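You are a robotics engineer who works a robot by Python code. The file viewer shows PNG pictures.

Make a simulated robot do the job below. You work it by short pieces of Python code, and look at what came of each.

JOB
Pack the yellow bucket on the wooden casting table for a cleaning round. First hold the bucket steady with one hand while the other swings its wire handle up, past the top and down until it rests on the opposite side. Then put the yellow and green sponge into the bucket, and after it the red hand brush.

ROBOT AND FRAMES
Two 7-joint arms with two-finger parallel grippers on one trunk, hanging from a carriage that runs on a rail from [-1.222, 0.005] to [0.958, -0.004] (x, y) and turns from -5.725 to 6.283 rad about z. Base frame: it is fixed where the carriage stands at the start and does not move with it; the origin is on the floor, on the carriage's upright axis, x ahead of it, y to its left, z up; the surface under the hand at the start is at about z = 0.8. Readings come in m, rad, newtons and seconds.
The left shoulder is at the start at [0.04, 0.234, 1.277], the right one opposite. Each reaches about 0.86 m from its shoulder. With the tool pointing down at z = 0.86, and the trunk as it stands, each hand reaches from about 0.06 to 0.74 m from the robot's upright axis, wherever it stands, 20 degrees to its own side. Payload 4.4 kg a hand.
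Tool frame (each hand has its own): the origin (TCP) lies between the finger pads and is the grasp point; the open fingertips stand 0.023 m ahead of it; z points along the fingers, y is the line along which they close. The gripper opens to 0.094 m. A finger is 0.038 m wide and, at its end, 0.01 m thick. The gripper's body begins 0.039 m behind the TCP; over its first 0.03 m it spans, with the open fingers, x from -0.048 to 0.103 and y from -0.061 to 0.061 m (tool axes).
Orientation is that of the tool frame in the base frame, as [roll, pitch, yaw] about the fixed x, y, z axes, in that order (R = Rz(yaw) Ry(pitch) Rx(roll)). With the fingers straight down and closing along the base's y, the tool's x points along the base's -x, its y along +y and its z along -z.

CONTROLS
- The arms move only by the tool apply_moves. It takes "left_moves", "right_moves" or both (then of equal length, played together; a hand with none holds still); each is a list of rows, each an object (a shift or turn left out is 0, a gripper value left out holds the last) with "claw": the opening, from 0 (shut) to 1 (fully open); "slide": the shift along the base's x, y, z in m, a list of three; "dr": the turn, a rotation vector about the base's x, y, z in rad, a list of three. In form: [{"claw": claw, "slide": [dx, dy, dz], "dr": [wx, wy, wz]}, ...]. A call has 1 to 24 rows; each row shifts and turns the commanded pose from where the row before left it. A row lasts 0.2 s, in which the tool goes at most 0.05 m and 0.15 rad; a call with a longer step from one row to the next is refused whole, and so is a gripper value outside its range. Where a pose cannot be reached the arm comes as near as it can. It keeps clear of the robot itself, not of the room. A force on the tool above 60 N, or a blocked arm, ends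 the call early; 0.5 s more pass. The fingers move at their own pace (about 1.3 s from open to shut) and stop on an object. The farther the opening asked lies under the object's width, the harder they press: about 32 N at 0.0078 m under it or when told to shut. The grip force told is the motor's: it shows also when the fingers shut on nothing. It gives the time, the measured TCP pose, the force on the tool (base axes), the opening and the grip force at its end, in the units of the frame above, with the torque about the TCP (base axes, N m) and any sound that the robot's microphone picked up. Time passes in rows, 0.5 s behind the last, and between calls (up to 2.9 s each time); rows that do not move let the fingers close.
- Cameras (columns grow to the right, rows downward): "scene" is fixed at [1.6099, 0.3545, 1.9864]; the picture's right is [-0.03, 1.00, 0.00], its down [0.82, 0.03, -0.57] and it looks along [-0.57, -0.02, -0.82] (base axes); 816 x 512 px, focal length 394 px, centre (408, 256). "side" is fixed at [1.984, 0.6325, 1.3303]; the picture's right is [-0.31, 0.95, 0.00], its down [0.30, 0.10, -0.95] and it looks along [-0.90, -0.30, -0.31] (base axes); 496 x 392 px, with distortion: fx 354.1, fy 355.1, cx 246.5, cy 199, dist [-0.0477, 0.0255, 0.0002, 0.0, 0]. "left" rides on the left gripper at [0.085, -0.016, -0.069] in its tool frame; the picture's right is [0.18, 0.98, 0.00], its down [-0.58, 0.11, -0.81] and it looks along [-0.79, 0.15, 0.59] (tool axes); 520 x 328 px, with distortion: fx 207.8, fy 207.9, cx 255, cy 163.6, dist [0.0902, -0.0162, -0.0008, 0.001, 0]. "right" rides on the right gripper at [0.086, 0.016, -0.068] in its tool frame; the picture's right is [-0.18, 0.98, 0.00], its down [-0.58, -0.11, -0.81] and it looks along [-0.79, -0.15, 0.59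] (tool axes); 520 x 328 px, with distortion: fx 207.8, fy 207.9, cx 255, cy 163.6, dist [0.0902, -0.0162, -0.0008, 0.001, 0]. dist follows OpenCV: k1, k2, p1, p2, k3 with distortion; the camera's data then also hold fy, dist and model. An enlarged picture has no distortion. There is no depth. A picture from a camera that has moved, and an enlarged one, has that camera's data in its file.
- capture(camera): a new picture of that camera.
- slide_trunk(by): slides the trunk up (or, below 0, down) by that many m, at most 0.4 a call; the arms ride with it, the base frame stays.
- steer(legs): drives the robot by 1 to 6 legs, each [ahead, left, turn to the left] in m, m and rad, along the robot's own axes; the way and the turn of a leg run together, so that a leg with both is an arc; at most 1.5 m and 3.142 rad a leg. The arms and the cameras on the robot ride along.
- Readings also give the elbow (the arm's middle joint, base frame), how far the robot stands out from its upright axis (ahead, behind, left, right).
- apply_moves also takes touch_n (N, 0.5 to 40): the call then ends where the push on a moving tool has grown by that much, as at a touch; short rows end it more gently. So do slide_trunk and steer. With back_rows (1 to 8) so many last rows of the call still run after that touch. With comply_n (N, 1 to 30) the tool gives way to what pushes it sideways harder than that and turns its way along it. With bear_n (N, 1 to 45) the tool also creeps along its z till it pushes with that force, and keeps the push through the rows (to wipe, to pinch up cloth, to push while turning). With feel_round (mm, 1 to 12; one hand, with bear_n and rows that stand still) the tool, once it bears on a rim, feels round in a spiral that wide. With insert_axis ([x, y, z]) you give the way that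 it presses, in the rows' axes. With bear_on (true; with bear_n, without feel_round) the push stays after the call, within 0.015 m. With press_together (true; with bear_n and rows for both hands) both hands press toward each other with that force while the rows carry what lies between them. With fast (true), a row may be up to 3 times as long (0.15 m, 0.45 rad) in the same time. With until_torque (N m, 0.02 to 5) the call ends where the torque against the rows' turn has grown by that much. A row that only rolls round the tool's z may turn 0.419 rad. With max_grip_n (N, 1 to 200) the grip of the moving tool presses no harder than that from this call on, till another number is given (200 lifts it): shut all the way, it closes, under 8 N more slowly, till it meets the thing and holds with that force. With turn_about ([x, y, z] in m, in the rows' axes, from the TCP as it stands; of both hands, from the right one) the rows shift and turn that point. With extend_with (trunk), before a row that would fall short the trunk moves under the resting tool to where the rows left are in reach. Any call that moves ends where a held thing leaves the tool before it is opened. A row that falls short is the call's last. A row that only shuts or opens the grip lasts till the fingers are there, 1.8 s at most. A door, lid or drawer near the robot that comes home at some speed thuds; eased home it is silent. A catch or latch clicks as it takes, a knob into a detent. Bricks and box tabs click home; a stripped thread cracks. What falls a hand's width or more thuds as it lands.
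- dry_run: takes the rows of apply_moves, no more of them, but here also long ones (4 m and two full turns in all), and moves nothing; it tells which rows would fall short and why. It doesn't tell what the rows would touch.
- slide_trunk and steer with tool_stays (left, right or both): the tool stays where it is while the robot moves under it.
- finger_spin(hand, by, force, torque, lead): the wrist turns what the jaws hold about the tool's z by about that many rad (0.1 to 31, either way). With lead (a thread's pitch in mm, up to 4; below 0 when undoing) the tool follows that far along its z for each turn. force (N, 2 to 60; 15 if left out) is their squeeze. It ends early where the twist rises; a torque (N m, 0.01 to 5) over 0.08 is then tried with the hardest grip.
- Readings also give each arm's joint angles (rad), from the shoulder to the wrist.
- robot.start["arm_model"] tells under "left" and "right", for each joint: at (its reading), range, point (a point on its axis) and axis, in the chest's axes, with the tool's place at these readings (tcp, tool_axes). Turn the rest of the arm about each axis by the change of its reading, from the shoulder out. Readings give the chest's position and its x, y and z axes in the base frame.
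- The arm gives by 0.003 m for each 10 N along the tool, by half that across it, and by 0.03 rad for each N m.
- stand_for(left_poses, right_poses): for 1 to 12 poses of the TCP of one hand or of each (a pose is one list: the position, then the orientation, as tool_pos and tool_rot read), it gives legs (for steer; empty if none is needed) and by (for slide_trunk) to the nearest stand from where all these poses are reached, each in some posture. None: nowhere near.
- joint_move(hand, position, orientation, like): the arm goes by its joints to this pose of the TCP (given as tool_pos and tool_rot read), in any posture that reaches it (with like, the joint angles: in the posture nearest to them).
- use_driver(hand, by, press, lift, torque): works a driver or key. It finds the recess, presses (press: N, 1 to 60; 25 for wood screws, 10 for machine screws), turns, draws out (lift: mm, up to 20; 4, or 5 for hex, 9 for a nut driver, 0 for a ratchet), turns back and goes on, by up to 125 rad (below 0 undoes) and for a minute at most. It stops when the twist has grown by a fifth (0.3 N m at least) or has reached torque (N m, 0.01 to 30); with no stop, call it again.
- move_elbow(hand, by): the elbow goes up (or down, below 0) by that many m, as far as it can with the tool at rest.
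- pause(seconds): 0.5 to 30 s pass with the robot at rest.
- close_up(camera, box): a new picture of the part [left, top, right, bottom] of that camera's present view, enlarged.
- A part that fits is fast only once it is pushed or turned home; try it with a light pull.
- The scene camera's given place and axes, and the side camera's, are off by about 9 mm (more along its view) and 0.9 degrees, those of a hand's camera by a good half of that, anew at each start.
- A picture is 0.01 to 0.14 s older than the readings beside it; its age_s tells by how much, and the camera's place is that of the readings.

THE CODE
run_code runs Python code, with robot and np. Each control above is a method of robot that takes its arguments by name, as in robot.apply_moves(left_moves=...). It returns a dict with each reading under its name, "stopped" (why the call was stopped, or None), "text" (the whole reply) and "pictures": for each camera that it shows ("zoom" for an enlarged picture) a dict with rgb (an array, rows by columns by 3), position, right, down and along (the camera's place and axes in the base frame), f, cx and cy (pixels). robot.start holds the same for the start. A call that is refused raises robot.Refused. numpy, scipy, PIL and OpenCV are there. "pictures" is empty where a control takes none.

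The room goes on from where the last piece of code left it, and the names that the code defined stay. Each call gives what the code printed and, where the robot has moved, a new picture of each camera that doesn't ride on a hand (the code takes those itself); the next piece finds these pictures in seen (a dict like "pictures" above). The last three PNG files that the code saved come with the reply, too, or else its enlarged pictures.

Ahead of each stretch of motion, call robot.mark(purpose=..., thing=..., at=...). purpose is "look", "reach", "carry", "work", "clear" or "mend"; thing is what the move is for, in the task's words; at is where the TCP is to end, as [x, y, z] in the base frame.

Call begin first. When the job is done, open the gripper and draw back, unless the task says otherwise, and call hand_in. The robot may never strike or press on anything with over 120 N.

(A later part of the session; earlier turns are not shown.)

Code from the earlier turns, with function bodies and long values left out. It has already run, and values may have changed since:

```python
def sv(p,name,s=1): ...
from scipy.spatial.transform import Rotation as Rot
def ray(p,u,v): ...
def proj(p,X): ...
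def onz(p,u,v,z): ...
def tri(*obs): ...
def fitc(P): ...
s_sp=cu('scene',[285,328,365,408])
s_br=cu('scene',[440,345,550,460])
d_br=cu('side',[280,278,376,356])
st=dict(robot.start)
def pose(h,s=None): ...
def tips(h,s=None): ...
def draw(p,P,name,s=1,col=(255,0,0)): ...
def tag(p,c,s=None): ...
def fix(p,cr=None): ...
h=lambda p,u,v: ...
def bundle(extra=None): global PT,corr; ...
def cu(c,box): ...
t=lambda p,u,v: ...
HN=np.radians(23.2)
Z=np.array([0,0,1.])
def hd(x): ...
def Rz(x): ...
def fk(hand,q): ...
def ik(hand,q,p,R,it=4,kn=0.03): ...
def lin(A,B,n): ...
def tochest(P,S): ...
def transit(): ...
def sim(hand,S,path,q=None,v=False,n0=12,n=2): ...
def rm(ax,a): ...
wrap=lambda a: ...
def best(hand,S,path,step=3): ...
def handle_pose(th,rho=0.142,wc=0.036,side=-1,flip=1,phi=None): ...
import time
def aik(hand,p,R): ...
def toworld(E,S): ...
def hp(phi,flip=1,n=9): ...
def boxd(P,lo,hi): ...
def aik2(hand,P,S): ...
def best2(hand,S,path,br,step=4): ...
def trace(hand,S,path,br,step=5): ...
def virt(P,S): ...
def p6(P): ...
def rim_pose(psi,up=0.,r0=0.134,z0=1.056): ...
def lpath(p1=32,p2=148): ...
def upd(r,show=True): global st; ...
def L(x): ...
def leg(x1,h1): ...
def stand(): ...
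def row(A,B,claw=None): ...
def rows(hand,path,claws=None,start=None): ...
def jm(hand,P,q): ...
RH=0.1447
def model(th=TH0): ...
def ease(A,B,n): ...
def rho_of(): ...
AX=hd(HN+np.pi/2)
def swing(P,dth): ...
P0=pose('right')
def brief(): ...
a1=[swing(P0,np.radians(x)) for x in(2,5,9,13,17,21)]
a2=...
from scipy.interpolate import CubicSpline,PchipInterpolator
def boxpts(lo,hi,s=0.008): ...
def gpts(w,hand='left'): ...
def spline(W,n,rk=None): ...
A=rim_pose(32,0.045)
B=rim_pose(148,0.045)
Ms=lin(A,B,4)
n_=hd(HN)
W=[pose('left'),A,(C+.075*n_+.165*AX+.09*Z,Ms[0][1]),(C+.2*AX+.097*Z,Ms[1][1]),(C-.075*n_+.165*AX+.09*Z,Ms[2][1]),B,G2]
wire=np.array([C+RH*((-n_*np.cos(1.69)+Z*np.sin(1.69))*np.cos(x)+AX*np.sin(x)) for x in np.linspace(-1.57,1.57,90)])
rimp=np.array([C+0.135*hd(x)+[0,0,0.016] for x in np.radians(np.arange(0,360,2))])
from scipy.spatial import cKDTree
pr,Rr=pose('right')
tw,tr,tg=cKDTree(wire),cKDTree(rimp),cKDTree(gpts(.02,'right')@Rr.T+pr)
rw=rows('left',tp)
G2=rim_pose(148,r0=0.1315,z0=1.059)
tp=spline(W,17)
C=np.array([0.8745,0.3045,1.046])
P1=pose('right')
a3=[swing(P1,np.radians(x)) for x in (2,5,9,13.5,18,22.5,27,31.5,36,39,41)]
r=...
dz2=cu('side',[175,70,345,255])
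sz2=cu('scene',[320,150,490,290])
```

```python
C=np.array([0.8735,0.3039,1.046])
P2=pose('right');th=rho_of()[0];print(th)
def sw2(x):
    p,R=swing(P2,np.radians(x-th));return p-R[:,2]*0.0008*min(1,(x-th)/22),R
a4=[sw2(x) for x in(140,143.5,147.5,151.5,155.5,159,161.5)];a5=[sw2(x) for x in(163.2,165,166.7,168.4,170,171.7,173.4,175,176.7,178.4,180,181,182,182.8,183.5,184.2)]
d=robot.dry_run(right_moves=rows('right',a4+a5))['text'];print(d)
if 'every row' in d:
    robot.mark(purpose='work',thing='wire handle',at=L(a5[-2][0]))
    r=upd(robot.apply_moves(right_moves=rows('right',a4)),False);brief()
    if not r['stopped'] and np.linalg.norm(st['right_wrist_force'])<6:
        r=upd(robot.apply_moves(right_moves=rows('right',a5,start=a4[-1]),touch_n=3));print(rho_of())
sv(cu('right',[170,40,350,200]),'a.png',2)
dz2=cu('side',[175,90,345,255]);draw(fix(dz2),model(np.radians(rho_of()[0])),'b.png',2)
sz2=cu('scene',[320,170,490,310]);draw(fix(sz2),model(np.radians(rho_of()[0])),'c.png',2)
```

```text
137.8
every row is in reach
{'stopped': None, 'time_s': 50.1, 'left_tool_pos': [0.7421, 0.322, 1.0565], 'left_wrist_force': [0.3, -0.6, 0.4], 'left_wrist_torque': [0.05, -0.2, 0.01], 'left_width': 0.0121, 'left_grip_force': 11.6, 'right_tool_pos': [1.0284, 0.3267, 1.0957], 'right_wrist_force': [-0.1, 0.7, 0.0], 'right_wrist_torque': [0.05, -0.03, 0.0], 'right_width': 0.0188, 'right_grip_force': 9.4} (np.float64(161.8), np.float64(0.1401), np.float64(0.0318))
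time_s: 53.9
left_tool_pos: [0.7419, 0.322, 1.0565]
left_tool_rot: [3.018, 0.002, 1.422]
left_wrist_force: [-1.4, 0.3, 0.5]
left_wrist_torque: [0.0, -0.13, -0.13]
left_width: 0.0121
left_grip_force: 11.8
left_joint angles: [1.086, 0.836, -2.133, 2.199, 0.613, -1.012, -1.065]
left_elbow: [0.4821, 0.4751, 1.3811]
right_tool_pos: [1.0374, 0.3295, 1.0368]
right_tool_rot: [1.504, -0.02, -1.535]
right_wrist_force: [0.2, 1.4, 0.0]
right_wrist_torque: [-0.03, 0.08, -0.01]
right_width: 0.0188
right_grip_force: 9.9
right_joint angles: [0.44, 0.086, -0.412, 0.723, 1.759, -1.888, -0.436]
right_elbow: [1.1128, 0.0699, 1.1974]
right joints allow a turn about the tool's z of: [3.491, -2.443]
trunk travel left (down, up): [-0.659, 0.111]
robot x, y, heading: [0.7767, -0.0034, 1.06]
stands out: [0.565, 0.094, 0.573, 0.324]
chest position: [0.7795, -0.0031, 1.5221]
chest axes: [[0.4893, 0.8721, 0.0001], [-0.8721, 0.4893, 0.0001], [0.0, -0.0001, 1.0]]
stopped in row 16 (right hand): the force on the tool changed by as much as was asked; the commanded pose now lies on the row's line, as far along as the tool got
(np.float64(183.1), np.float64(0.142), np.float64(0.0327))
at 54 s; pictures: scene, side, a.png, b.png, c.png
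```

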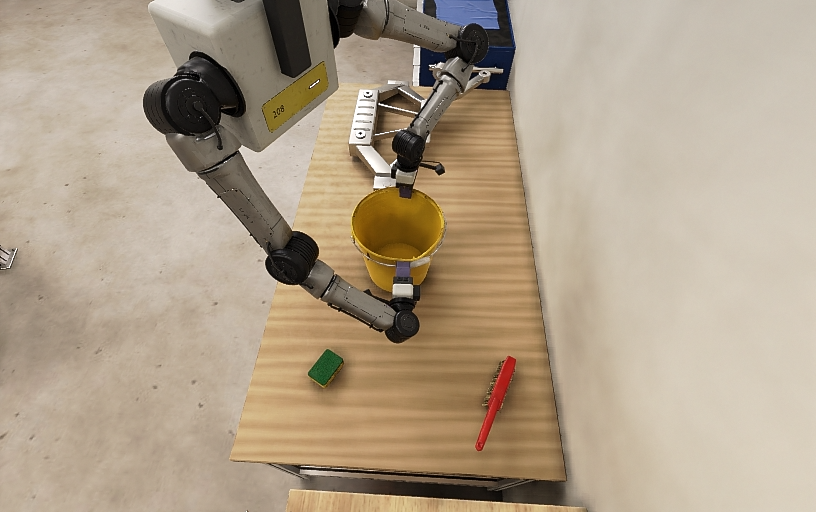

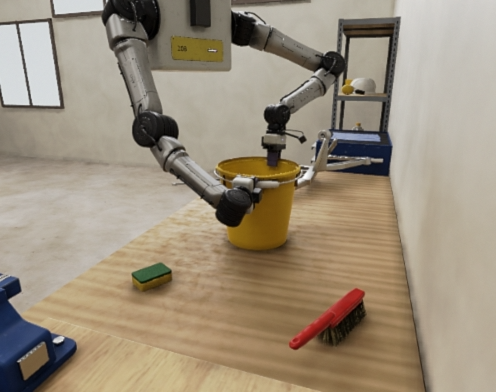

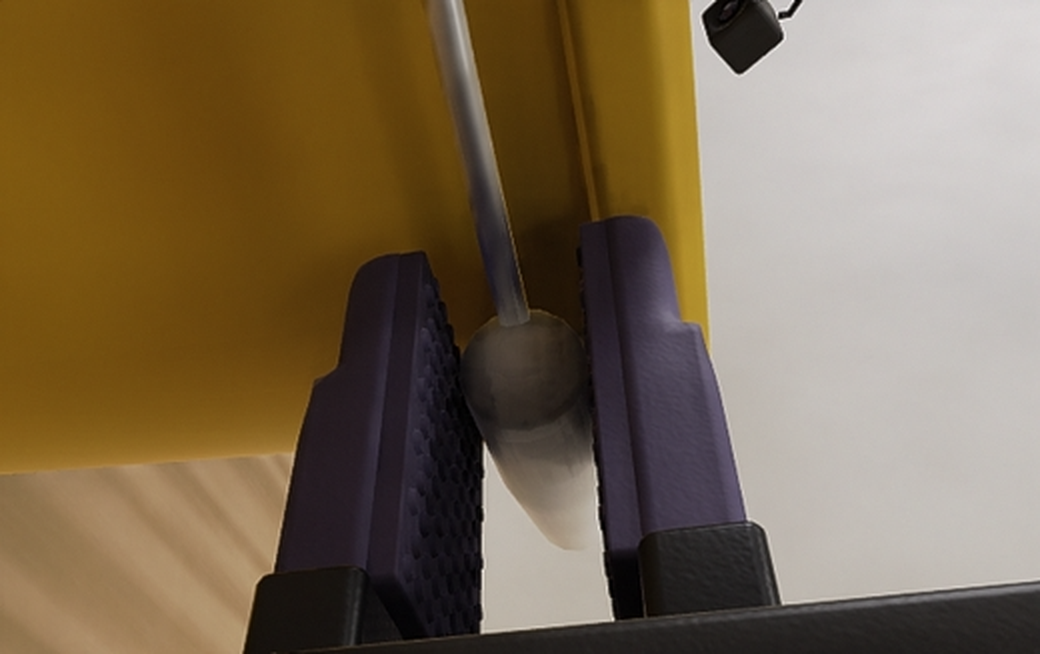

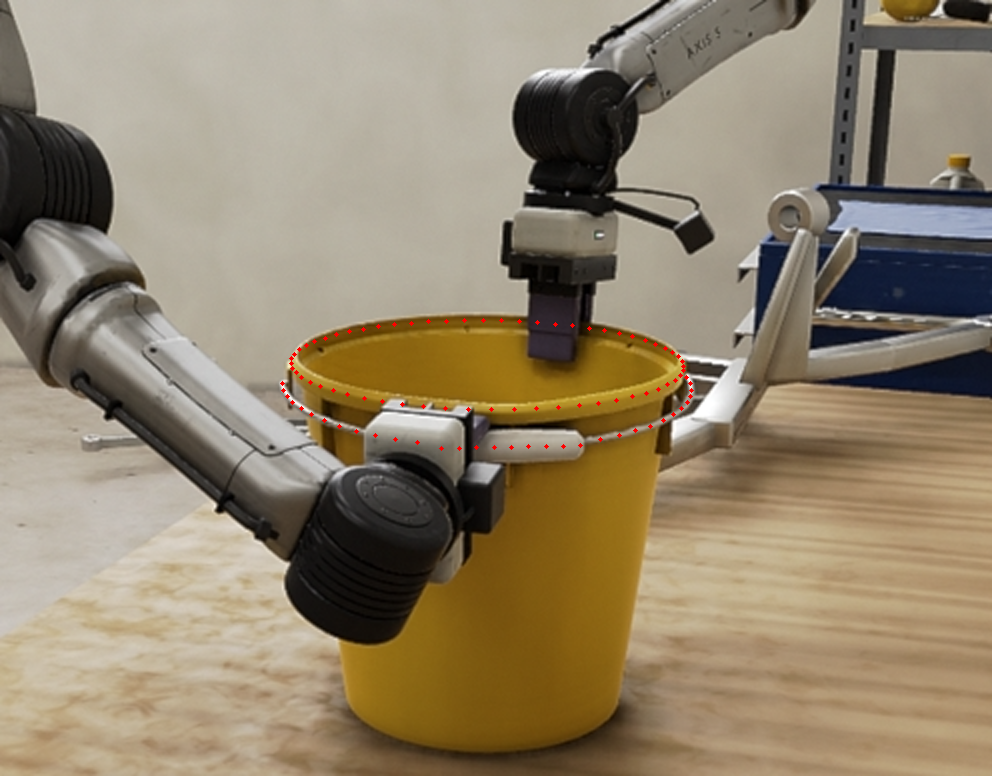

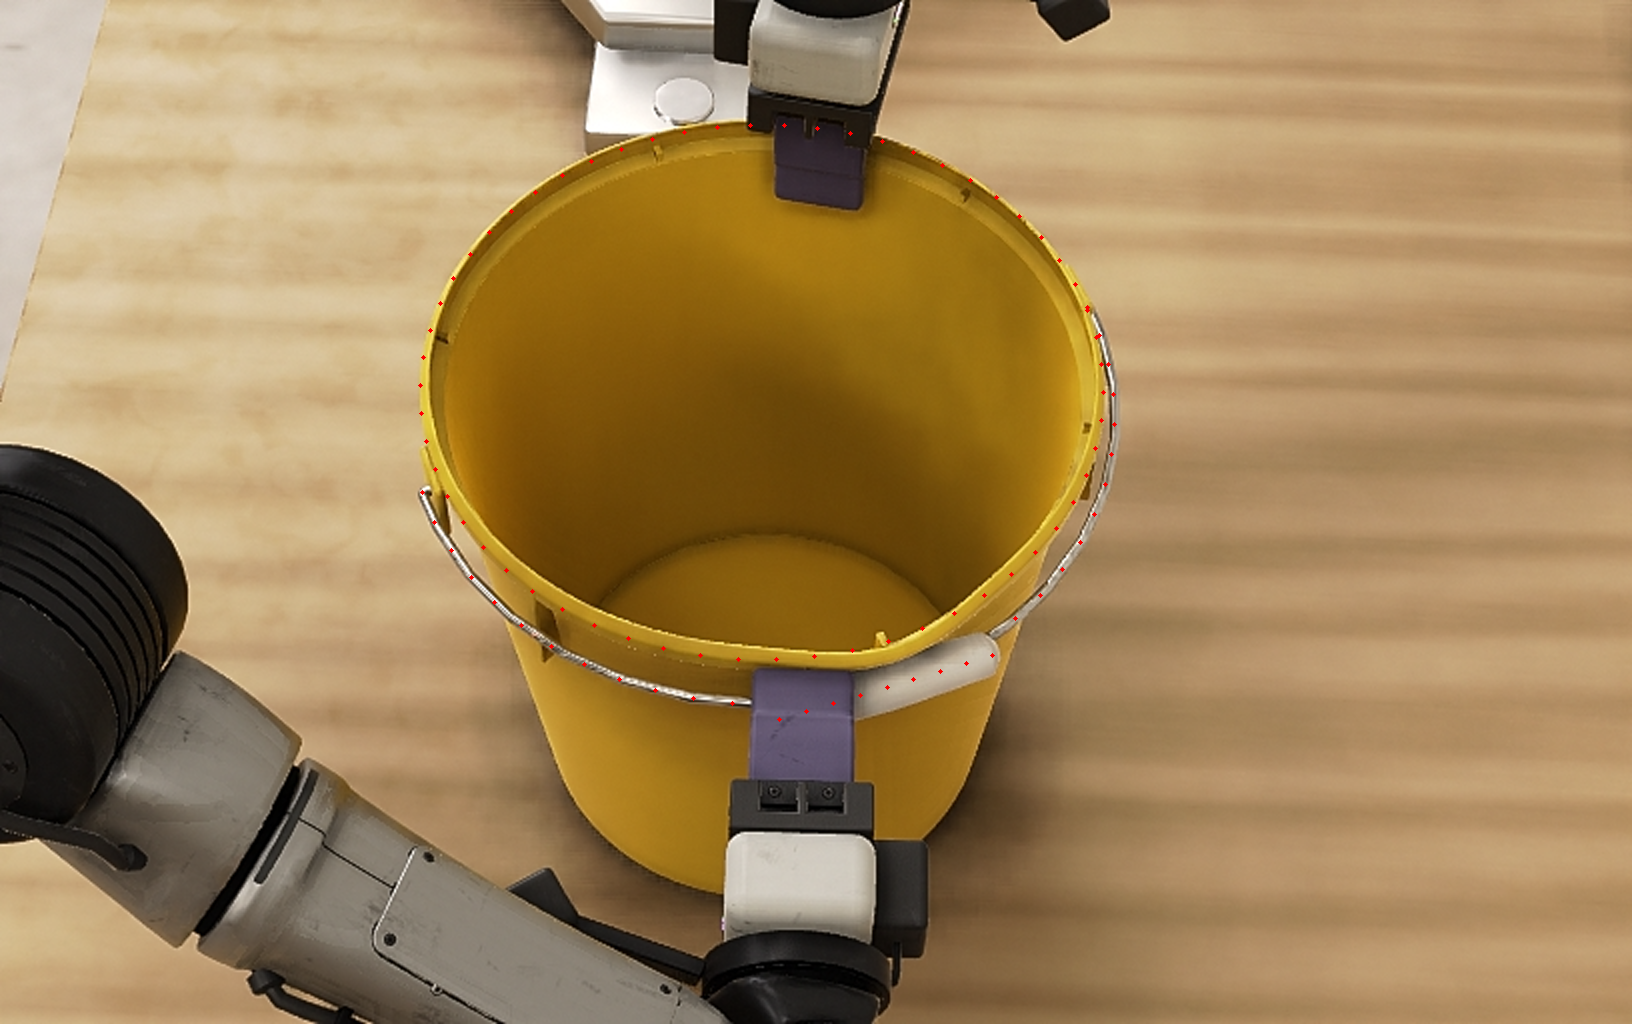

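```python
def follow(hand,S,path,q,n=4):
    q=np.array(q,float);cur=fk(hand,q)[:2];o=[]
    for P in path:
        Pc=tochest(P,S)
        for p,R in lin(cur,Pc,n): q,e,J,m=ik(hand,q,p,R,3,kn=0)
        cur=Pc;o.append((q.copy(),e,m,toworld(J[3],S),toworld(J[5],S),toworld(J[4],S)))
    return o
o=follow('right',(.6416,.968,.2441),a1+a2,[-0.073,0.087,-1.381,1.4,-1.67,-1.602,0.25]);print(o[-1][0])
o=follow('right',stand(),a4+a5[:-2],[0.29,0.283,-0.545,1.798,1.288,-1.634,0.038]);print(o[-1][0],st['right_joint angles'])
sp=np.array([PT['sp%d'%i] for i in(1,2,3,4)]);SPC=sp.mean(0);d=sp[2]+sp[3]-sp[0]-sp[1];SPH=np.arctan2(d[1],d[0]);print(SPC,np.degrees(SPH))
e1,e2=hd(SPH),hd(SPH+np.pi/2)
print([ ((onz(fix(s_sp),u,v,.832)-SPC)@np.c_[e1,e2]) for u,v in[(357,211),(468,287),(478,165),(346,337)]])
tipH=(PT['br1']+PT['br2'])/2;endH=onz(fix(s_br),334,472,.868);d=endH-tipH;BH=np.arctan2(d[1],d[0]);print(tipH,endH,np.linalg.norm(d),np.degrees(BH))
e1,e2=hd(BH),hd(BH+np.pi/2)
print([ ((onz(fix(s_br),u,v,z)-tipH)@np.c_[e1,e2]) for u,v,z in[(366,320,.862),(399,335,.862),(341,385,.865),(376,400,.865),(390,222,.853),(446,243,.853),(375,268,.853),(351,268,.8),(426,306,.8),(426,73,.8)]])
def onplane(p,u,v,X,n):
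    o,d=ray(fix(p),u,v);return o+d*((X-o)@n)/(d@n)
for u,v in[(300,1247),(370,1352),(200,1332),(260,1425),(420,1157),(460,1285),(112,1440)]:
    X=onplane(d_br,u/2,(v-780)/2,tipH,e2);print((X-tipH)@e1,X[2])
```

```text
[ 0.1353 -0.0201 -0.3526  2.1868  0.3878 -2.0071 -0.4013]
[ 0.4214  0.0974 -0.4129  0.7708  1.7561 -1.8788 -0.4186] [0.44, 0.086, -0.412, 0.723, 1.759, -1.888, -0.436]
[1.2489 0.1157 0.8336] -28.997037177986734
[array([-0.0003, -0.0324]), array([0.0004, 0.0327]), array([-0.0476,  0.0013]), array([0.0475, 0.0004])]
[1.1992 0.6598 0.859 ] [1.4539 0.5482 0.868 ] 0.2783034761400437 -23.670681599356932
[array([ 0.1904, -0.012 ]), array([0.1895, 0.0088]), array([ 0.2321, -0.0127]), array([0.2305, 0.0086]), array([ 0.1264, -0.0181]), array([0.1226, 0.0175]), array([ 0.1568, -0.0169]), array([ 0.1478, -0.0263]), array([0.148 , 0.0249]), array([ 0.0032, -0.0259])]
0.22729479939980218 0.8882047795759938
0.19649388403845158 0.8447928581303779
0.2615040198658038 0.8888236769235767
0.2376798827836695 0.8525435080047596
0.18228495337550452 0.8842749171027111
0.1601291047976366 0.8399234355271727
0.2890709935562256 0.8816106115404516
at 54 s; pictures: none, as the robot has not moved
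```

```python
def down(x,tilt=0.):
    X=hd(np.radians(x));R=np.c_[X,np.cross(-Z,X),-Z];return R
FL=0.805
def bucket_d(P):
    r=np.linalg.norm(P[:,:2]-C[:2],axis=1);q=np.c_[r,P[:,2]]
    def sd(a,b):
        a,b=np.array(a),np.array(b);k=np.clip((q-a)@(b-a)/((b-a)@(b-a)),0,1);return np.linalg.norm(q-a-k[:,None]*(b-a),axis=1)
    return np.minimum(np.minimum(sd((.100,FL),(.129,1.065)),sd((.129,1.065),(.14,1.065))),sd((.14,1.065),(.155,1.04)))
def clear(P,o,w=.07):
    g=gpts(w,'right')@P[1].T+P[0];f=np.array([o[4]+(o[5]-o[4])*k for k in np.linspace(0,1.4,15)])
    return bucket_d(g).min().round(3),(bucket_d(f).min()-.042).round(3)
def show(path,o,w=.07):
    for P,x in zip(path,o): print(P[0].round(3),x[0].round(2),round(x[1],3),round(x[2],2),x[3].round(2),*clear(P,x,w))
def ride(P,S0,S1):
    p,R=tochest(P,S0);return toworld(p,S1),Rz(S1[1])@R
def brush_grasp(xh,beta,s=.185,z=.868):
    R=Rot.from_rotvec(hd(BH+np.pi/2)*np.radians(beta)).as_matrix()@down(xh)
    return np.r_[(tipH+hd(BH)*s)[:2],z],R
def brush_place(G,D,gam,x0,zz):
    # the bristles' front bottom edge goes to x0 along D, zz over the floor
    D=np.radians(D);M=Rot.from_rotvec(hd(D+np.pi/2)*np.radians(gam)).as_matrix()@Rz(D-BH-np.pi)
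    o=np.r_[tipH[:2],.8];return np.r_[C[:2],FL+zz]+hd(D)*x0+M@(G[0]-o),M@G[1]
Sa=stand();Sb=(.955,np.radians(130),Sa[2]);Sc=(.955,np.radians(130),Sa[2]-.07)
Pn=pose('right');bk=(Pn[0]-.025*Pn[1][:,2],Pn[1])
for xs,xp,xb,beta in((331,70,336.3,15),(151,165,156.3,22)):
    print('---',xs)
    up=(np.r_[SPC[:2],.93],down(xs));gr=(np.r_[SPC[:2],.829],down(xs))
    ov=(np.r_[C[:2],1.13]-.03*hd(np.radians(xp)),down(xp))
    pa=[bk,up,gr,up,ride(ov,Sb,Sa)];o=follow('right',Sa,pa,st['right_joint angles'],12);show(pa,o)
    pb=[ov]+[(ov[0]-Z*k,ov[1]) for k in(.1,.2,.296)]+[ov];o=follow('right',Sb,pb,o[-1][0],6);show(pb,o)
    G=brush_grasp(xb,beta);D=xp
    pc=[(G[0]+Z*.1,G[1]),G,(G[0]+Z*.15,G[1]),brush_place(G,D,55,.03,.29),brush_place(G,D,46,.045,0),brush_place(G,D,46,.045,.15)]
    o=follow('right',Sc,pc,o[-1][0],12);show(pc,o,.04)
```

```text
--- 331
[1.062 0.33  1.035] [ 0.49  0.1  -0.41  0.63  1.76 -1.93 -0.49] 0.0 0.08 [1.12 0.08 1.21] 0.028 0.131
[1.249 0.116 0.93 ] [ 0.05  0.8  -0.72  1.61  0.68 -1.15 -1.01] 0.0 0.86 [ 1.24 -0.17  1.25] 0.216 0.228
[1.249 0.116 0.829] [ 0.11  0.61 -0.78  1.18  0.66 -0.92 -1.17] 0.0 1.01 [ 1.2  -0.13  1.21] 0.217 0.227
[1.249 0.116 0.93 ] [ 0.05  0.8  -0.72  1.61  0.68 -1.15 -1.02] 0.0 0.86 [ 1.24 -0.17  1.25] 0.216 0.228
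[1.005 0.183 1.13 ] [ 0.27  0.51 -1.    2.29  0.54 -1.94 -0.88] 0.0 0.07 [ 1.2  -0.07  1.2 ] 0.042 0.183
[0.863 0.276 1.13 ] [ 0.27  0.51 -1.    2.29  0.54 -1.94 -0.88] 0.0 0.07 [1.16 0.37 1.2 ] 0.072 0.113
[0.863 0.276 1.03 ] [ 0.19  0.52 -1.07  2.04  0.42 -1.66 -0.96] 0.0 0.35 [1.18 0.35 1.19] 0.045 0.072
[0.863 0.276 0.93 ] [ 0.16  0.46 -1.11  1.73  0.35 -1.38 -1.03] 0.0 0.62 [1.17 0.33 1.18] 0.033 0.011
[0.863 0.276 0.834] [ 0.16  0.35 -1.14  1.34  0.33 -1.11 -1.1 ] 0.0 0.75 [1.14 0.3  1.17] 0.023 -0.041
[0.863 0.276 1.13 ] [ 0.26  0.51 -0.99  2.29  0.54 -1.94 -0.88] 0.0 0.06 [1.16 0.36 1.2 ] 0.072 0.112
[1.369 0.586 0.968] [-1.15  1.81 -0.21  1.35  0.78  0.43  0.61] 0.195 0.0 [1.33 0.48 1.46] 0.357 0.404
[1.369 0.586 0.868] [-0.34  1.15 -0.53  0.96 -0.94  0.55  1.65] 0.0 0.81 [1.39 0.37 1.29] 0.369 0.382
[1.369 0.586 1.018] [-0.67  1.77 -0.76  1.47  0.35  0.36  0.93] 0.0 0.48 [1.36 0.46 1.48] 0.357 0.419
[0.867 0.285 1.286] [-0.65  2.57  0.17  2.51  0.98  0.46  3.  ] 0.181 0.0 [1.12 0.47 1.69] 0.21 0.302
[0.862 0.271 0.985] [-1.15  2.57  0.62  2.25  0.71 -0.42  3.  ] 0.442 0.0 [1.06 0.54 1.56] 0.029 0.225
[0.862 0.271 1.135] [-1.15  2.57  0.52  2.38  1.11 -0.22  2.98] 0.125 0.0 [1.06 0.54 1.56] 0.083 0.213
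--- 151
[1.062 0.33  1.035] [ 0.49  0.1  -0.41  0.63  1.76 -1.93 -0.49] 0.0 0.08 [1.12 0.08 1.21] 0.028 0.131
[1.249 0.116 0.93 ] [-0.13  0.54 -0.28  1.61  0.49 -1.33  1.83] 0.0 0.67 [ 1.16 -0.18  1.2 ] 0.16 0.228
[1.249 0.116 0.829] [-0.02  0.42 -0.34  1.18  0.45 -1.06  1.71] 0.0 0.82 [ 1.14 -0.13  1.18] 0.195 0.227
[1.249 0.116 0.93 ] [-0.13  0.54 -0.28  1.61  0.49 -1.33  1.83] 0.0 0.67 [ 1.16 -0.18  1.2 ] 0.16 0.228
[1.038 0.154 1.13 ] [-0.24  0.05 -0.34  2.36 -0.03 -2.01  2.85] 0.05 0.0 [ 0.98 -0.14  1.15] 0.056 0.181
[0.902 0.296 1.13 ] [-0.24  0.04 -0.33  2.36 -0.04 -2.01  2.84] 0.05 0.0 [1.15 0.14 1.15] 0.072 0.096
[0.902 0.296 1.03 ] [-0.32  0.07 -0.31  2.1  -0.03 -1.77  2.84] 0.0 0.16 [1.18 0.12 1.16] 0.045 0.06
[0.902 0.296 0.93 ] [-0.3   0.07 -0.31  1.78 -0.03 -1.47  2.85] 0.0 0.15 [1.18 0.13 1.16] 0.033 -0.004
[0.902 0.296 0.834] [-0.22  0.04 -0.31  1.4  -0.03 -1.18  2.85] 0.0 0.15 [1.15 0.15 1.15] 0.023 -0.041
[0.902 0.296 1.13 ] [-0.24  0.04 -0.32  2.36 -0.05 -2.01  2.83] 0.05 0.0 [1.15 0.14 1.15] 0.072 0.096
[1.369 0.586 0.968] [-0.5   0.64  0.79  1.3   1.18 -1.31  1.81] 0.0 0.65 [1.37 0.25 1.19] 0.361 0.346
[1.369 0.586 0.868] [-0.3   0.63  0.66  0.9   1.16 -1.15  1.56] 0.0 0.85 [1.33 0.29 1.17] 0.377 0.295
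[1.369 0.586 1.018] [-0.57  0.66  0.86  1.43  1.21 -1.39  1.9 ] 0.0 0.58 [1.39 0.24 1.21] 0.36 0.368
[0.893 0.299 1.286] [ 1.68  0.6  -1.8   2.33  2.06 -1.63  3.  ] 0.371 0.0 [1.04 0.55 1.48] 0.207 0.318
[0.907 0.295 0.985] [ 1.84 -0.4  -2.57  2.2   2.86  0.03  3.  ] 0.451 0.0 [0.77 0.33 1.52] 0.017 0.126
[0.907 0.295 1.135] [ 2.19 -0.39 -2.57  2.4   2.86 -0.13  3.  ] 0.31 0.0 [0.8  0.3  1.63] 0.082 0.211
at 54 s; pictures: none, as the robot has not moved
```

```python
rng=np.random.default_rng(0)
def selfd(o,S):
    sh=np.array([.04,-.2344,0]);E=tochest((o[3],np.eye(3)),S)[0];W=tochest((o[4],np.eye(3)),S)[0]
    U=np.array([sh+(E-sh)*k for k in(.35,.5,.7,1)]+[E+(W-E)*k for k in(.5,1)])
    return min(boxd(U,np.array([-.094,-.15,-.165]),np.array([.094,.15,.125])).min(),boxd(U,np.array([0,-.06,0]),np.array([.25,.06,.5])).min())-.06
def plan(pr,v=False):
    sw,xs,hb,dzb,xp,D,xb,beta,late=pr
    Sc=(.955,np.radians(hb),dzb);Sb=(.955,np.radians(hb),Sa[2] if late else dzb)
    up=(np.r_[SPC[:2],.93],down(xs));gr=(np.r_[SPC[:2],.829],down(xs))
    q=aik2('right',up,Sa)[0][0,int(sw)]
    ov=(np.r_[C[:2],1.115]-.032*hd(np.radians(xp)),down(xp))
    pa=[gr,up,ride(ov,Sb,Sa)];oa=follow('right',Sa,pa,q,4)
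    pb=[(ov[0]-Z*.281,ov[1]),ov];ob=follow('right',Sb,pb,oa[-1][0],4)
    cl=clear(pb[0],ob[0])[1]
    sc=lambda o,S:min(min(x[2],selfd(x,S)*10,(x[0][3]-.45),.3-x[1]*100) for x in o)
    s1=min(sc(oa,Sa),sc(ob,Sb))
    if not v and(s1<.1 or cl<.015): return None
    G=brush_grasp(xb,beta)
    pc=[(G[0]+Z*.1,G[1]),G,(G[0]+Z*.12,G[1]),brush_place(G,D,18,.05,.285),brush_place(G,D,44,.055,.17),brush_place(G,D,42,.055,0),brush_place(G,D,42,.055,.14)]
    oc=follow('right',Sc,pc,ob[-1][0],7)
    if v: show(pa,oa);show(pb,ob);show(pc,oc,.04)
    Q=np.array([st['right_joint angles'],q]+[x[0] for x in oa+ob+oc])
    return s1,cl,sc(oc,Sc),np.abs(np.diff(Q,axis=0)).sum()
res=[];t0=time.time();N=0
while time.time()-t0<50:
    xs=rng.choice([151,331]);hb=rng.uniform(95,135);xp=(xs+hb-61+rng.uniform(-90,90))%360
    pr=(rng.integers(14,34),xs,hb,rng.uniform(.1,.19),xp,xp+rng.uniform(-35,35),rng.choice([156.3,336.3]),15,1);N+=1
    x=plan(pr)
    if x: res.append(np.r_[pr,x])
res=np.array(res);print(N,len(res));np.set_printoptions(linewidth=200)
print(res[np.argsort(-np.minimum(res[:,9],res[:,11]))[:25]].round(3))
```

```text
2679 82
[[ 24.    331.    107.609   0.171  49.713  76.218 336.3    15.      1.      0.198   0.023   0.148  38.613]
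 [ 24.    331.    102.313   0.185  72.55   83.018 336.3    15.      1.      0.117   0.023   0.119  38.706]
 [ 25.    331.    111.95    0.133 355.271 332.921 336.3    15.      1.      0.11    0.018   0.099  37.083]
 [ 23.    151.    115.764   0.134 288.24  288.812 156.3    15.      1.      0.156   0.016   0.071  37.519]
 [ 24.    331.    108.439   0.189  34.407  60.194 336.3    15.      1.      0.21    0.022   0.051  39.809]
 [ 23.    151.    117.898   0.121 294.755 264.489 336.3    15.      1.      0.129   0.019   0.007  41.078]
 [ 23.    331.    105.821   0.14   72.077  82.366 336.3    15.      1.      0.197   0.016  -0.163  36.57 ]
 [ 25.    331.    119.323   0.138  78.778  79.594 336.3    15.      1.      0.107   0.039  -0.182  41.648]
 [ 24.    331.    112.294   0.132  66.674  83.394 336.3    15.      1.      0.222   0.027  -0.241  38.283]
 [ 24.    331.    109.919   0.13   88.883 100.27  336.3    15.      1.      0.119   0.028  -0.264  37.579]
 [ 25.    331.    113.486   0.129  73.954  92.059 336.3    15.      1.      0.11    0.036  -0.278  39.215]
 [ 23.    151.    121.224   0.165 298.097 326.215 336.3    15.      1.      0.118   0.019  -0.506  42.419]
 [ 25.    331.    115.14    0.107  47.939  66.825 336.3    15.      1.      0.11    0.032  -1.291  39.821]
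 [ 24.    331.    134.885   0.125  50.448  61.54  156.3    15.      1.      0.222   0.028  -1.895  43.891]
 [ 23.    331.    133.462   0.156  51.949  26.362 156.3    15.      1.      0.249   0.023  -2.893  42.742]
 [ 22.    331.    125.635   0.184 115.998  93.017 336.3    15.      1.      0.245   0.015  -4.125  41.263]
 [ 23.    331.    111.472   0.13   67.88   50.341 336.3    15.      1.      0.287   0.019  -5.428  37.165]
 [ 23.    331.    125.745   0.178  40.015  52.205 336.3    15.      1.      0.3     0.02   -6.376  42.9  ]
 [ 22.    331.    125.452   0.143  98.059  99.199 336.3    15.      1.      0.265   0.016  -6.431  40.516]
 [ 23.    331.    112.821   0.139  37.903  44.966 336.3    15.      1.      0.3     0.017  -7.114  38.537]
 [ 23.    331.    118.096   0.161 114.4   121.038 336.3    15.      1.      0.12    0.022  -7.835  38.981]
 [ 23.    331.    118.725   0.174  64.323  45.089 336.3    15.      1.      0.3     0.021  -8.019  40.431]
 [ 24.    331.    126.96    0.136  51.654  55.29  336.3    15.      1.      0.222   0.028  -8.146  43.518]
 [ 23.    331.    117.982   0.17  114.983 142.177 336.3    15.      1.      0.117   0.022 -10.569  38.245]
 [ 25.    331.    134.605   0.126  80.494  77.563 156.3    15.      1.      0.11    0.038 -10.944  44.486]]
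at 54 s; pictures: none, as the robot has not moved
```

```python
for xs in(331,151):
  for sw in(20,23,26,29):
    for xp in (xs-60,xs,xs+50,xs+100):
        up=(np.r_[SPC[:2],.96],down(xs));gr=(np.r_[SPC[:2],.829],down(xs))
        q=aik2('right',up,Sa)[0][0,sw]
        ov=(np.r_[C[:2],1.12]-.032*hd(np.radians(xp)),down(xp));mid=lin(gr,ov,2)[0];mid[0][2]=1.12
        pa=[gr,mid,ov,(ov[0]-Z*.286,ov[1])];o=follow('right',Sa,pa,q,8)
        print(xs,sw,xp,q.round(2),o[-1][0].round(2),round(max(x[1] for x in o),3),round(min(x[2] for x in o),2),round(min(selfd(x,Sa) for x in o),3),*clear(pa[-1],o[-1]))
```

```text
331 20 271 [ 0.81  1.   -1.82  1.71  0.87 -0.81 -0.53] [ 0.53 -0.18 -1.62  0.66  0.69 -0.94  0.64] 0.0 0.22 -0.009 0.021 -0.006
331 20 331 [ 0.81  1.   -1.82  1.71  0.87 -0.81 -0.53] [ 0.57 -0.2  -1.82  0.7   0.79 -0.91 -0.26] 0.0 0.2 -0.01 0.021 0.002
331 20 381 [ 0.81  1.   -1.82  1.71  0.87 -0.81 -0.53] [ 0.62 -0.15 -2.    0.85  0.84 -0.89 -0.96] 0.0 0.25 -0.003 0.021 -0.005
331 20 431 [ 0.81  1.   -1.82  1.71  0.87 -0.81 -0.53] [ 0.7  -0.11 -2.16  0.97  0.9  -0.84 -1.7 ] 0.0 0.29 0.006 0.021 -0.013
331 23 271 [ 1.1   0.92 -2.25  1.71  0.88 -0.65 -0.33] [ 0.62 -0.19 -1.87  0.66  0.9  -0.87  0.72] 0.0 0.21 -0.008 0.021 0.003
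331 23 331 [ 1.1   0.92 -2.25  1.71  0.88 -0.65 -0.33] [ 0.65 -0.23 -2.07  0.7   1.   -0.83 -0.18] 0.0 0.17 -0.011 0.021 0.016
331 23 381 [ 1.1   0.92 -2.25  1.71  0.88 -0.65 -0.33] [ 0.72 -0.21 -2.27  0.85  1.05 -0.78 -0.86] 0.0 0.19 -0.006 0.021 0.014
331 23 431 [ 1.1   0.92 -2.25  1.71  0.88 -0.65 -0.33] [ 0.82 -0.22 -2.48  0.97  1.12 -0.68 -1.56] 0.0 0.09 -0.001 0.021 0.011
331 26 271 [ 1.28  0.78 -2.57  1.71  0.82 -0.49 -0.07] [ 0.67 -0.21 -2.03  0.66  1.04 -0.82  0.77] 0.01 0.0 -0.009 0.021 0.01
331 26 331 [ 1.28  0.78 -2.57  1.71  0.82 -0.49 -0.07] [ 0.71 -0.27 -2.24  0.7   1.15 -0.77 -0.13] 0.01 0.0 -0.013 0.021 0.026
331 26 381 [ 1.28  0.78 -2.57  1.71  0.82 -0.49 -0.07] [ 0.79 -0.28 -2.47  0.85  1.21 -0.69 -0.79] 0.01 0.0 -0.01 0.021 0.029
331 26 431 [ 1.28  0.78 -2.57  1.71  0.82 -0.49 -0.07] [ 0.85 -0.26 -2.57  0.97  1.19 -0.63 -1.53] 0.01 0.0 -0.003 0.021 0.019
331 29 271 [ 1.39  0.62 -2.83  1.71  0.63 -0.35  0.31] [ 0.67 -0.21 -2.03  0.66  1.04 -0.82  0.77] 0.016 0.0 -0.009 0.021 0.01
331 29 331 [ 1.39  0.62 -2.83  1.71  0.63 -0.35  0.31] [ 0.71 -0.27 -2.25  0.7   1.15 -0.76 -0.13] 0.016 0.0 -0.013 0.021 0.026
331 29 381 [ 1.39  0.62 -2.83  1.71  0.63 -0.35  0.31] [ 0.79 -0.28 -2.47  0.85  1.22 -0.69 -0.79] 0.016 0.0 -0.01 0.021 0.03
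331 29 431 [ 1.39  0.62 -2.83  1.71  0.63 -0.35  0.31] [ 0.85 -0.26 -2.57  0.97  1.19 -0.63 -1.53] 0.016 0.0 -0.003 0.021 0.019
151 20 91 [ 0.81  1.   -1.82  1.71  0.87 -0.81  2.61] [-0.07 -0.4  -0.21  0.99 -0.48 -1.06  3.  ] 0.071 0.0 -0.049 0.021 -0.039
151 20 151 [ 0.81  1.   -1.82  1.71  0.87 -0.81  2.61] [ 0.42  0.01 -1.45  0.96  0.49 -1.05  2.75] 0.018 0.0 0.015 0.021 -0.041
151 20 201 [ 0.81  1.   -1.82  1.71  0.87 -0.81  2.61] [ 0.67 -0.08 -1.96  0.84  0.92 -0.85  2.05] 0.0 0.32 0.008 0.021 -0.021
151 20 251 [ 0.81  1.   -1.82  1.71  0.87 -0.81  2.61] [ 0.7  -0.19 -2.09  0.69  1.08 -0.79  1.14] 0.0 0.21 -0.005 0.021 0.006
151 23 91 [ 1.1   0.92 -2.25  1.71  0.88 -0.65  2.81] [-0.07 -0.4  -0.21  0.99 -0.48 -1.06  3.  ] 0.08 0.0 -0.049 0.021 -0.039
151 23 151 [ 1.1   0.92 -2.25  1.71  0.88 -0.65  2.81] [ 0.42  0.02 -1.45  0.96  0.49 -1.05  2.75] 0.037 0.0 0.016 0.021 -0.041
151 23 201 [ 1.1   0.92 -2.25  1.71  0.88 -0.65  2.81] [ 0.78 -0.14 -2.25  0.84  1.14 -0.74  2.15] 0.0 0.15 0.005 0.021 -0.007
151 23 251 [ 1.1   0.92 -2.25  1.71  0.88 -0.65  2.81] [ 0.78 -0.26 -2.39  0.69  1.35 -0.68  1.2 ] 0.0 0.14 -0.008 0.021 0.019
151 26 91 [ 1.28  0.78 -2.57  1.71  0.82 -0.49  3.07] [-0.07 -0.4  -0.21  0.99 -0.48 -1.06  3.  ] 0.081 0.0 -0.049 0.021 -0.039
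151 26 151 [ 1.28  0.78 -2.57  1.71  0.82 -0.49  3.07] [ 0.42  0.02 -1.45  0.96  0.49 -1.05  2.75] 0.038 0.0 0.016 0.021 -0.041
151 26 201 [ 1.28  0.78 -2.57  1.71  0.82 -0.49  3.07] [ 0.83 -0.19 -2.41  0.84  1.27 -0.66  2.19] 0.0 0.04 0.003 0.021 0.001
151 26 251 [ 1.28  0.78 -2.57  1.71  0.82 -0.49  3.07] [ 0.82 -0.3  -2.55  0.69  1.5  -0.62  1.22] 0.0 0.02 -0.01 0.021 0.027
151 29 91 [ 1.39  0.62 -2.83  1.71  0.63 -0.35 -2.83] [ 0.71 -0.08 -2.15  0.99  0.89 -0.84 -2.06] 0.122 0.0 0.01 0.021 -0.019
151 29 151 [ 1.39  0.62 -2.83  1.71  0.63 -0.35 -2.83] [ 0.84 -0.15 -2.42  0.96  1.14 -0.67 -3.  ] 0.122 0.0 0.008 0.021 -0.008
151 29 201 [ 1.39  0.62 -2.83  1.71  0.63 -0.35 -2.83] [ 0.88 -0.27 -2.57  0.81  1.51 -0.58 -3.  ] 0.361 0.0 -0.004 0.021 0.022
151 29 251 [ 1.39  0.62 -2.83  1.71  0.63 -0.35 -2.83] [ 1.13 -0.4  -2.57  0.91 -0.65  0.29 -2.21] 0.381 0.0 -0.004 0.021 0.006
at 54 s; pictures: none, as the robot has not moved
```

```python
def selfd(o,S,sg=1):
    sh=np.array([.04,sg*.2344,0]);E=tochest((o[3],np.eye(3)),S)[0];W=tochest((o[4],np.eye(3)),S)[0]
    U=np.array([sh+(E-sh)*k for k in(.35,.5,.7,1)]+[E+(W-E)*k for k in(.5,1)])
    return min(boxd(U,np.array([-.094,-.15,-.165]),np.array([.094,.15,.125])).min(),boxd(U,np.array([0,-.06,0]),np.array([.25,.06,.5])).min())-.06
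def clear(P,o,w=.07):
    g=gpts(w,'left')@P[1].T+P[0];f=np.array([o[4]+(o[5]-o[4])*k for k in np.linspace(0,1.4,15)])
    return bucket_d(g).min().round(3),(bucket_d(f).min()-.042).round(3)
Pl=pose('left');park=(Pl[0]-Pl[1][:,2]*.075,Pl[1])
qpark=follow('left',Sa,[park],st['left_joint angles'])[-1][0];print(qpark)
def planL(pr,v=False):
    x,hb,dz,xp=pr;Sb=(x,np.radians(hb),dz);xs=151
    up=(np.r_[SPC[:2],.93],down(xs));gr=(np.r_[SPC[:2],.829],down(xs))
    ov=(np.r_[C[:2],1.115]-.032*hd(np.radians(xp)),down(xp));mid=lin(gr,ov,2)[0];mid[0][2]=1.115
    pa=[up,gr,mid,ov,(ov[0]-Z*.281,ov[1])];o=follow('left',Sb,pa,qpark,5)
    if v: show(pa,o);return o
    return max(x[1] for x in o),min(x[2] for x in o),min(selfd(x,Sb) for x in o),clear(pa[-1],o[-1])[1],max(x[3][1] for x in o)
res=[]
for x in(.75,.85,.955):
  for hb in(-10,0,10,20,30):
    for dz in(Sa[2],.34):
      for xp in(60,105,151,200,245): res.append(np.r_[x,hb,dz,xp,planL((x,hb,dz,xp))])
res=np.array(res);g=res[(res[:,4]<.003)];print(g[np.argsort(-g[:,7])][:30].round(3));g=res[res[:,2]<.3];print(g[np.argsort(-g[:,7])][:12].round(3))
```

```text
[ 1.2148  0.9269 -2.1165  2.4046  0.7088 -1.1221 -1.0705]
[[  0.955  10.      0.34   60.      0.001   0.172  -0.013   0.047   0.553]
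 [  0.955  10.      0.34  105.      0.001   0.199  -0.013   0.047   0.56 ]
 [  0.955   0.      0.34   60.      0.      0.217   0.028   0.045   0.539]
 [  0.955   0.      0.34  105.      0.      0.225   0.028   0.042   0.552]
 [  0.955 -10.      0.34   60.      0.      0.199   0.047   0.039   0.513]
 [  0.955  10.      0.34  151.      0.001   0.199  -0.013   0.039   0.568]
 [  0.955   0.      0.34  151.      0.      0.23    0.028   0.035   0.565]
 [  0.955 -10.      0.34  105.      0.      0.202   0.047   0.034   0.532]
 [  0.955 -10.      0.34  245.      0.      0.12    0.047   0.03    0.568]
 [  0.955  10.      0.34  200.      0.001   0.199  -0.013   0.03    0.575]
 [  0.955   0.      0.34  200.      0.      0.227   0.028   0.029   0.575]
 [  0.955 -10.      0.34  151.      0.      0.204   0.047   0.028   0.551]
 [  0.955   0.      0.34  245.      0.      0.22    0.028   0.028   0.576]
 [  0.955 -10.      0.34  200.      0.      0.202   0.047   0.026   0.566]
 [  0.955  10.      0.34  245.      0.001   0.199  -0.013   0.025   0.576]]
[[  0.75   10.      0.245 151.      2.364   0.     -0.06    0.773   0.273]
 [  0.75   10.      0.245 200.      2.265   0.     -0.06    0.773   0.273]
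 [  0.75   10.      0.245  60.      2.275   0.     -0.06    0.773   0.273]
 [  0.75   10.      0.245 245.      2.195   0.     -0.06    0.773   0.273]
 [  0.75   10.      0.245 105.      2.373   0.     -0.06    0.773   0.273]
 [  0.75    0.      0.245  60.      0.051   0.      0.028   0.028   0.578]
 [  0.75  -10.      0.245  60.      0.064   0.      0.048   0.027   0.564]
 [  0.75    0.      0.245 105.      0.035   0.      0.028   0.025   0.578]
 [  0.75  -10.      0.245 105.      0.057   0.      0.048   0.023   0.567]
 [  0.955  30.      0.245 105.      0.068   0.      0.01    0.023   0.557]
 [  0.955  30.      0.245  60.      0.066   0.      0.01    0.021   0.568]
 [  0.75   20.      0.245 105.      0.418   0.075  -0.005   0.02    0.569]]
at 54 s; pictures: none, as the robot has not moved
```

```python
xp=140
for hb in(3,):
    S1=(.955,np.radians(hb),Sa[2]);S2=(.955,np.radians(hb),.34);S3=(.955,np.radians(hb),.10)
    up=(np.r_[SPC[:2],.93],down(151));gr=(np.r_[SPC[:2],.829],down(151))
    pa=[up,gr];o=follow('left',S1,pa,qpark,8);show(pa,o);print([selfd(x,S1).round(3) for x in o])
    ov=(np.r_[C[:2],1.115]-.032*hd(np.radians(xp)),down(xp));mid=lin(gr,ov,2)[0];mid[0][2]=1.115
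    pa=[mid,ov,(ov[0]-Z*.281,ov[1]),ov,(np.array([1.1,.42,1.14]),down(150))];G=brush_grasp(156.3,18);pa.append((G[0]+Z*.30,G[1]))
    o=follow('left',S2,pa,o[-1][0],8);show(pa,o);print([selfd(x,S2).round(3) for x in o])
    pa=[G];o=follow('left',S3,pa,o[-1][0],8);show(pa,o)
    D=150
    pa=[brush_place(G,D,10,-.1,.295),brush_place(G,D,18,.05,.285),brush_place(G,D,44,.055,.17),brush_place(G,D,42,.055,0),brush_place(G,D,42,.055,.14)]
    o=follow('left',S2,pa,o[-1][0],8);show(pa,o,.04);print([selfd(x,S2).round(3) for x in o])
Pn=pose('right');rpark=(np.array([1.21,.16,1.13]),down(250))
W=[Pn,(Pn[0]-.03*Pn[1][:,2]+Z*.003,Pn[1])];m_=lin(W[1],rpark,4)[0];W+=[(np.array([1.11,.31,1.055]),m_[1]),rpark]
rp_=spline(W,20);rw=rows('right',rp_);print([(np.linalg.norm(x['slide']).round(3),np.linalg.norm(x['dr']).round(3)) for x in rw])
o=follow('right',Sa,rp_,st['right_joint angles'],2);show(rp_[::2],o[::2],.04)
```

```text
[1.249 0.116 0.93 ] [ 0.52  0.5  -1.54  1.66  0.57 -1.23  0.77] 0.0 0.77 [1.15 0.4  1.22] 0.16 0.16
[1.249 0.116 0.829] [ 0.45  0.35 -1.57  1.24  0.56 -0.97  0.67] 0.0 0.75 [1.14 0.34 1.2 ] 0.194 0.126
[np.float64(0.078), np.float64(0.059)]
[1.073 0.2   1.115] [ 0.34  0.89 -1.67  2.27  0.27 -1.37  0.93] 0.0 0.24 [1.05 0.51 1.37] 0.07 0.187
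[0.898 0.283 1.115] [ 0.03  1.14 -1.88  2.27 -0.28 -1.16  1.07] 0.0 0.24 [0.96 0.56 1.43] 0.064 0.191
[0.898 0.283 0.834] [-0.02  0.58 -1.8   1.11 -0.28 -0.56  1.25] 0.0 0.77 [0.96 0.42 1.29] 0.021 0.034
[0.898 0.283 1.115] [ 0.03  1.14 -1.89  2.27 -0.28 -1.16  1.07] 0.0 0.24 [0.96 0.56 1.43] 0.064 0.191
[1.1  0.42 1.14] [ 0.5   1.45 -1.7   2.18  0.54 -0.79  0.61] 0.0 0.34 [1.   0.61 1.55] 0.081 0.221
[1.369 0.586 1.168] [ 0.95  1.06 -1.5   1.17  1.36 -1.32 -0.29] 0.0 0.69 [1.14 0.56 1.5 ] 0.377 0.443
[np.float64(0.119), np.float64(0.139), np.float64(0.088), np.float64(0.139), np.float64(0.153), np.float64(0.134)]
[1.369 0.586 0.868] [ 0.87  0.94 -1.51  0.97  1.37 -1.21 -0.36] 0.0 0.79 [1.16 0.53 1.22] 0.348 0.247
[1.108 0.169 1.199] [ 0.62  0.77 -1.71  2.43  0.65 -1.65  1.13] 0.0 0.08 [1.14 0.48 1.38] 0.158 0.275
[0.964 0.251 1.212] [ 0.34  1.16 -2.02  2.51 -0.08 -1.45  1.18] 0.08 0.0 [1.01 0.57 1.45] 0.124 0.234
[0.9   0.288 1.152] [ 0.07  1.22 -2.13  2.25 -1.01 -1.11  1.66] 0.0 0.26 [0.96 0.58 1.46] 0.094 0.207
[0.906 0.285 0.979] [ 0.07  0.9  -2.05  1.68 -0.93 -0.93  1.9 ] 0.0 0.52 [0.97 0.51 1.36] 0.019 0.076
[0.906 0.285 1.119] [ 0.1   1.16 -2.11  2.17 -0.92 -1.08  1.66] 0.0 0.34 [0.97 0.57 1.44] 0.07 0.184
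[np.float64(0.066), np.float64(0.1), np.float64(0.145), np.float64(0.121), np.float64(0.141)]
[(np.float64(0.008), np.float64(0.0)), (np.float64(0.01), np.float64(0.0)), (np.float64(0.011), np.float64(0.0)), (np.float64(0.012), np.float64(0.036)), (np.float64(0.014), np.float64(0.121)), (np.float64(0.016), np.float64(0.164)), (np.float64(0.015), np.float64(0.137)), (np.float64(0.016), np.float64(0.124)), (np.float64(0.016), np.float64(0.125)), (np.float64(0.017), np.float64(0.125)), (np.float64(0.017), np.float64(0.122)), (np.float64(0.017), np.float64(0.117)), (np.float64(0.017), np.float64(0.109)), (np.float64(0.017), np.float64(0.101)), (np.float64(0.016), np.float64(0.091)), (np.float64(0.015), np.float64(0.081)), (np.float64(0.014), np.float64(0.07)), (np.float64(0.012), np.float64(0.059)), (np.float64(0.011), np.float64(0.049)), (np.float64(0.009), np.float64(0.039))]
[1.045 0.33  1.037] [ 0.45  0.1  -0.41  0.71  1.76 -1.9  -0.44] 0.0 0.1 [1.12 0.07 1.2 ] 0.006 0.117
[1.066 0.331 1.038] [ 0.49  0.11 -0.41  0.64  1.76 -1.93 -0.48] 0.0 0.07 [1.13 0.08 1.21] 0.024 0.134
[1.09  0.324 1.044] [ 0.44  0.19 -0.41  0.85  1.72 -1.86 -0.35] 0.0 0.15 [1.14 0.05 1.2 ] 0.043 0.163
[1.114 0.307 1.057] [ 0.35  0.32 -0.43  1.19  1.59 -1.72 -0.14] 0.0 0.29 [ 1.17 -0.    1.19] 0.062 0.199
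[1.136 0.288 1.069] [ 0.31  0.43 -0.44  1.42  1.45 -1.65  0.02] 0.0 0.36 [ 1.19 -0.04  1.2 ] 0.082 0.226
[1.158 0.265 1.082] [ 0.27  0.54 -0.46  1.62  1.3  -1.62  0.18] 0.0 0.39 [ 1.22 -0.07  1.21] 0.102 0.246
[1.177 0.239 1.096] [ 0.24  0.63 -0.48  1.79  1.15 -1.62  0.31] 0.0 0.39 [ 1.23 -0.09  1.23] 0.124 0.258
[1.191 0.213 1.108] [ 0.2   0.71 -0.49  1.93  1.01 -1.65  0.43] 0.0 0.36 [ 1.25 -0.12  1.24] 0.146 0.267
[1.202 0.188 1.118] [ 0.17  0.77 -0.5   2.04  0.9  -1.68  0.51] 0.0 0.33 [ 1.26 -0.14  1.25] 0.166 0.272
[1.208 0.168 1.127] [ 0.13  0.83 -0.51  2.12  0.82 -1.7   0.57] 0.0 0.3 [ 1.26 -0.15  1.26] 0.182 0.277
at 54 s; pictures: none, as the robot has not moved
```

```python
W=[Pn,(Pn[0]-.027*Pn[1][:,2]+Z*.002,Pn[1])];m_=lin(W[1],rpark,5)[0];W+=[(np.array([1.11,.31,1.055]),m_[1]),rpark]
rp_=spline(W,19);rw=[{'claw':.42}]+rows('right',rp_)
print(max(np.linalg.norm(x.get('dr',0)) for x in rw))
lw=[{}]*9+[{'claw':.5}]*5+rows('left',ease(pose('left'),park,6))
print(len(rw),len(lw))
robot.mark(purpose='clear',thing='wire handle and yellow bucket',at=L(rpark[0]))
r=upd(robot.apply_moves(right_moves=rw,left_moves=lw))
dz2=cu('side',[175,90,345,255]);draw(fix(dz2),model(np.radians(183)),'b.png',2)
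sz2=cu('scene',[320,170,490,310]);draw(fix(sz2),model(np.radians(183)),'c.png',2)
```

```text
0.13213303524130163
20 20
time_s: 59.0
left_tool_pos: [0.733, 0.3252, 1.1318]
left_tool_rot: [3.018, 0.0, 1.422]
left_wrist_force: [-0.1, -0.1, 0.0]
left_wrist_torque: [0.0, -0.01, 0.0]
left_width: 0.047
left_grip_force: 0.0
left_joint angles: [1.215, 0.935, -2.108, 2.396, 0.719, -1.117, -1.087]
left_elbow: [0.4566, 0.4784, 1.4202]
right_tool_pos: [1.2096, 0.1601, 1.1298]
right_tool_rot: [-3.138, 0.004, -1.922]
right_wrist_force: [-0.5, 0.1, 0.2]
right_wrist_torque: [-0.03, 0.01, -0.02]
right_width: 0.039
right_grip_force: 0.0
right_joint angles: [0.122, 0.831, -0.506, 2.145, 0.784, -1.726, 0.592]
right_elbow: [1.2668, -0.1623, 1.2623]
left joints allow a turn about the tool's z of: [2.269, -5.411]
right joints allow a turn about the tool's z of: [2.793, -3.84]
trunk travel left (down, up): [-0.659, 0.111]
robot x, y, heading: [0.7767, -0.0034, 1.06]
stands out: [0.406, 0.094, 0.597, 0.584]
chest position: [0.7795, -0.0031, 1.5221]
chest axes: [[0.4893, 0.8721, 0.0001], [-0.8721, 0.4893, 0.0001], [0.0, -0.0001, 1.0]]
at 59 s; pictures: scene, side, b.png, c.png
```

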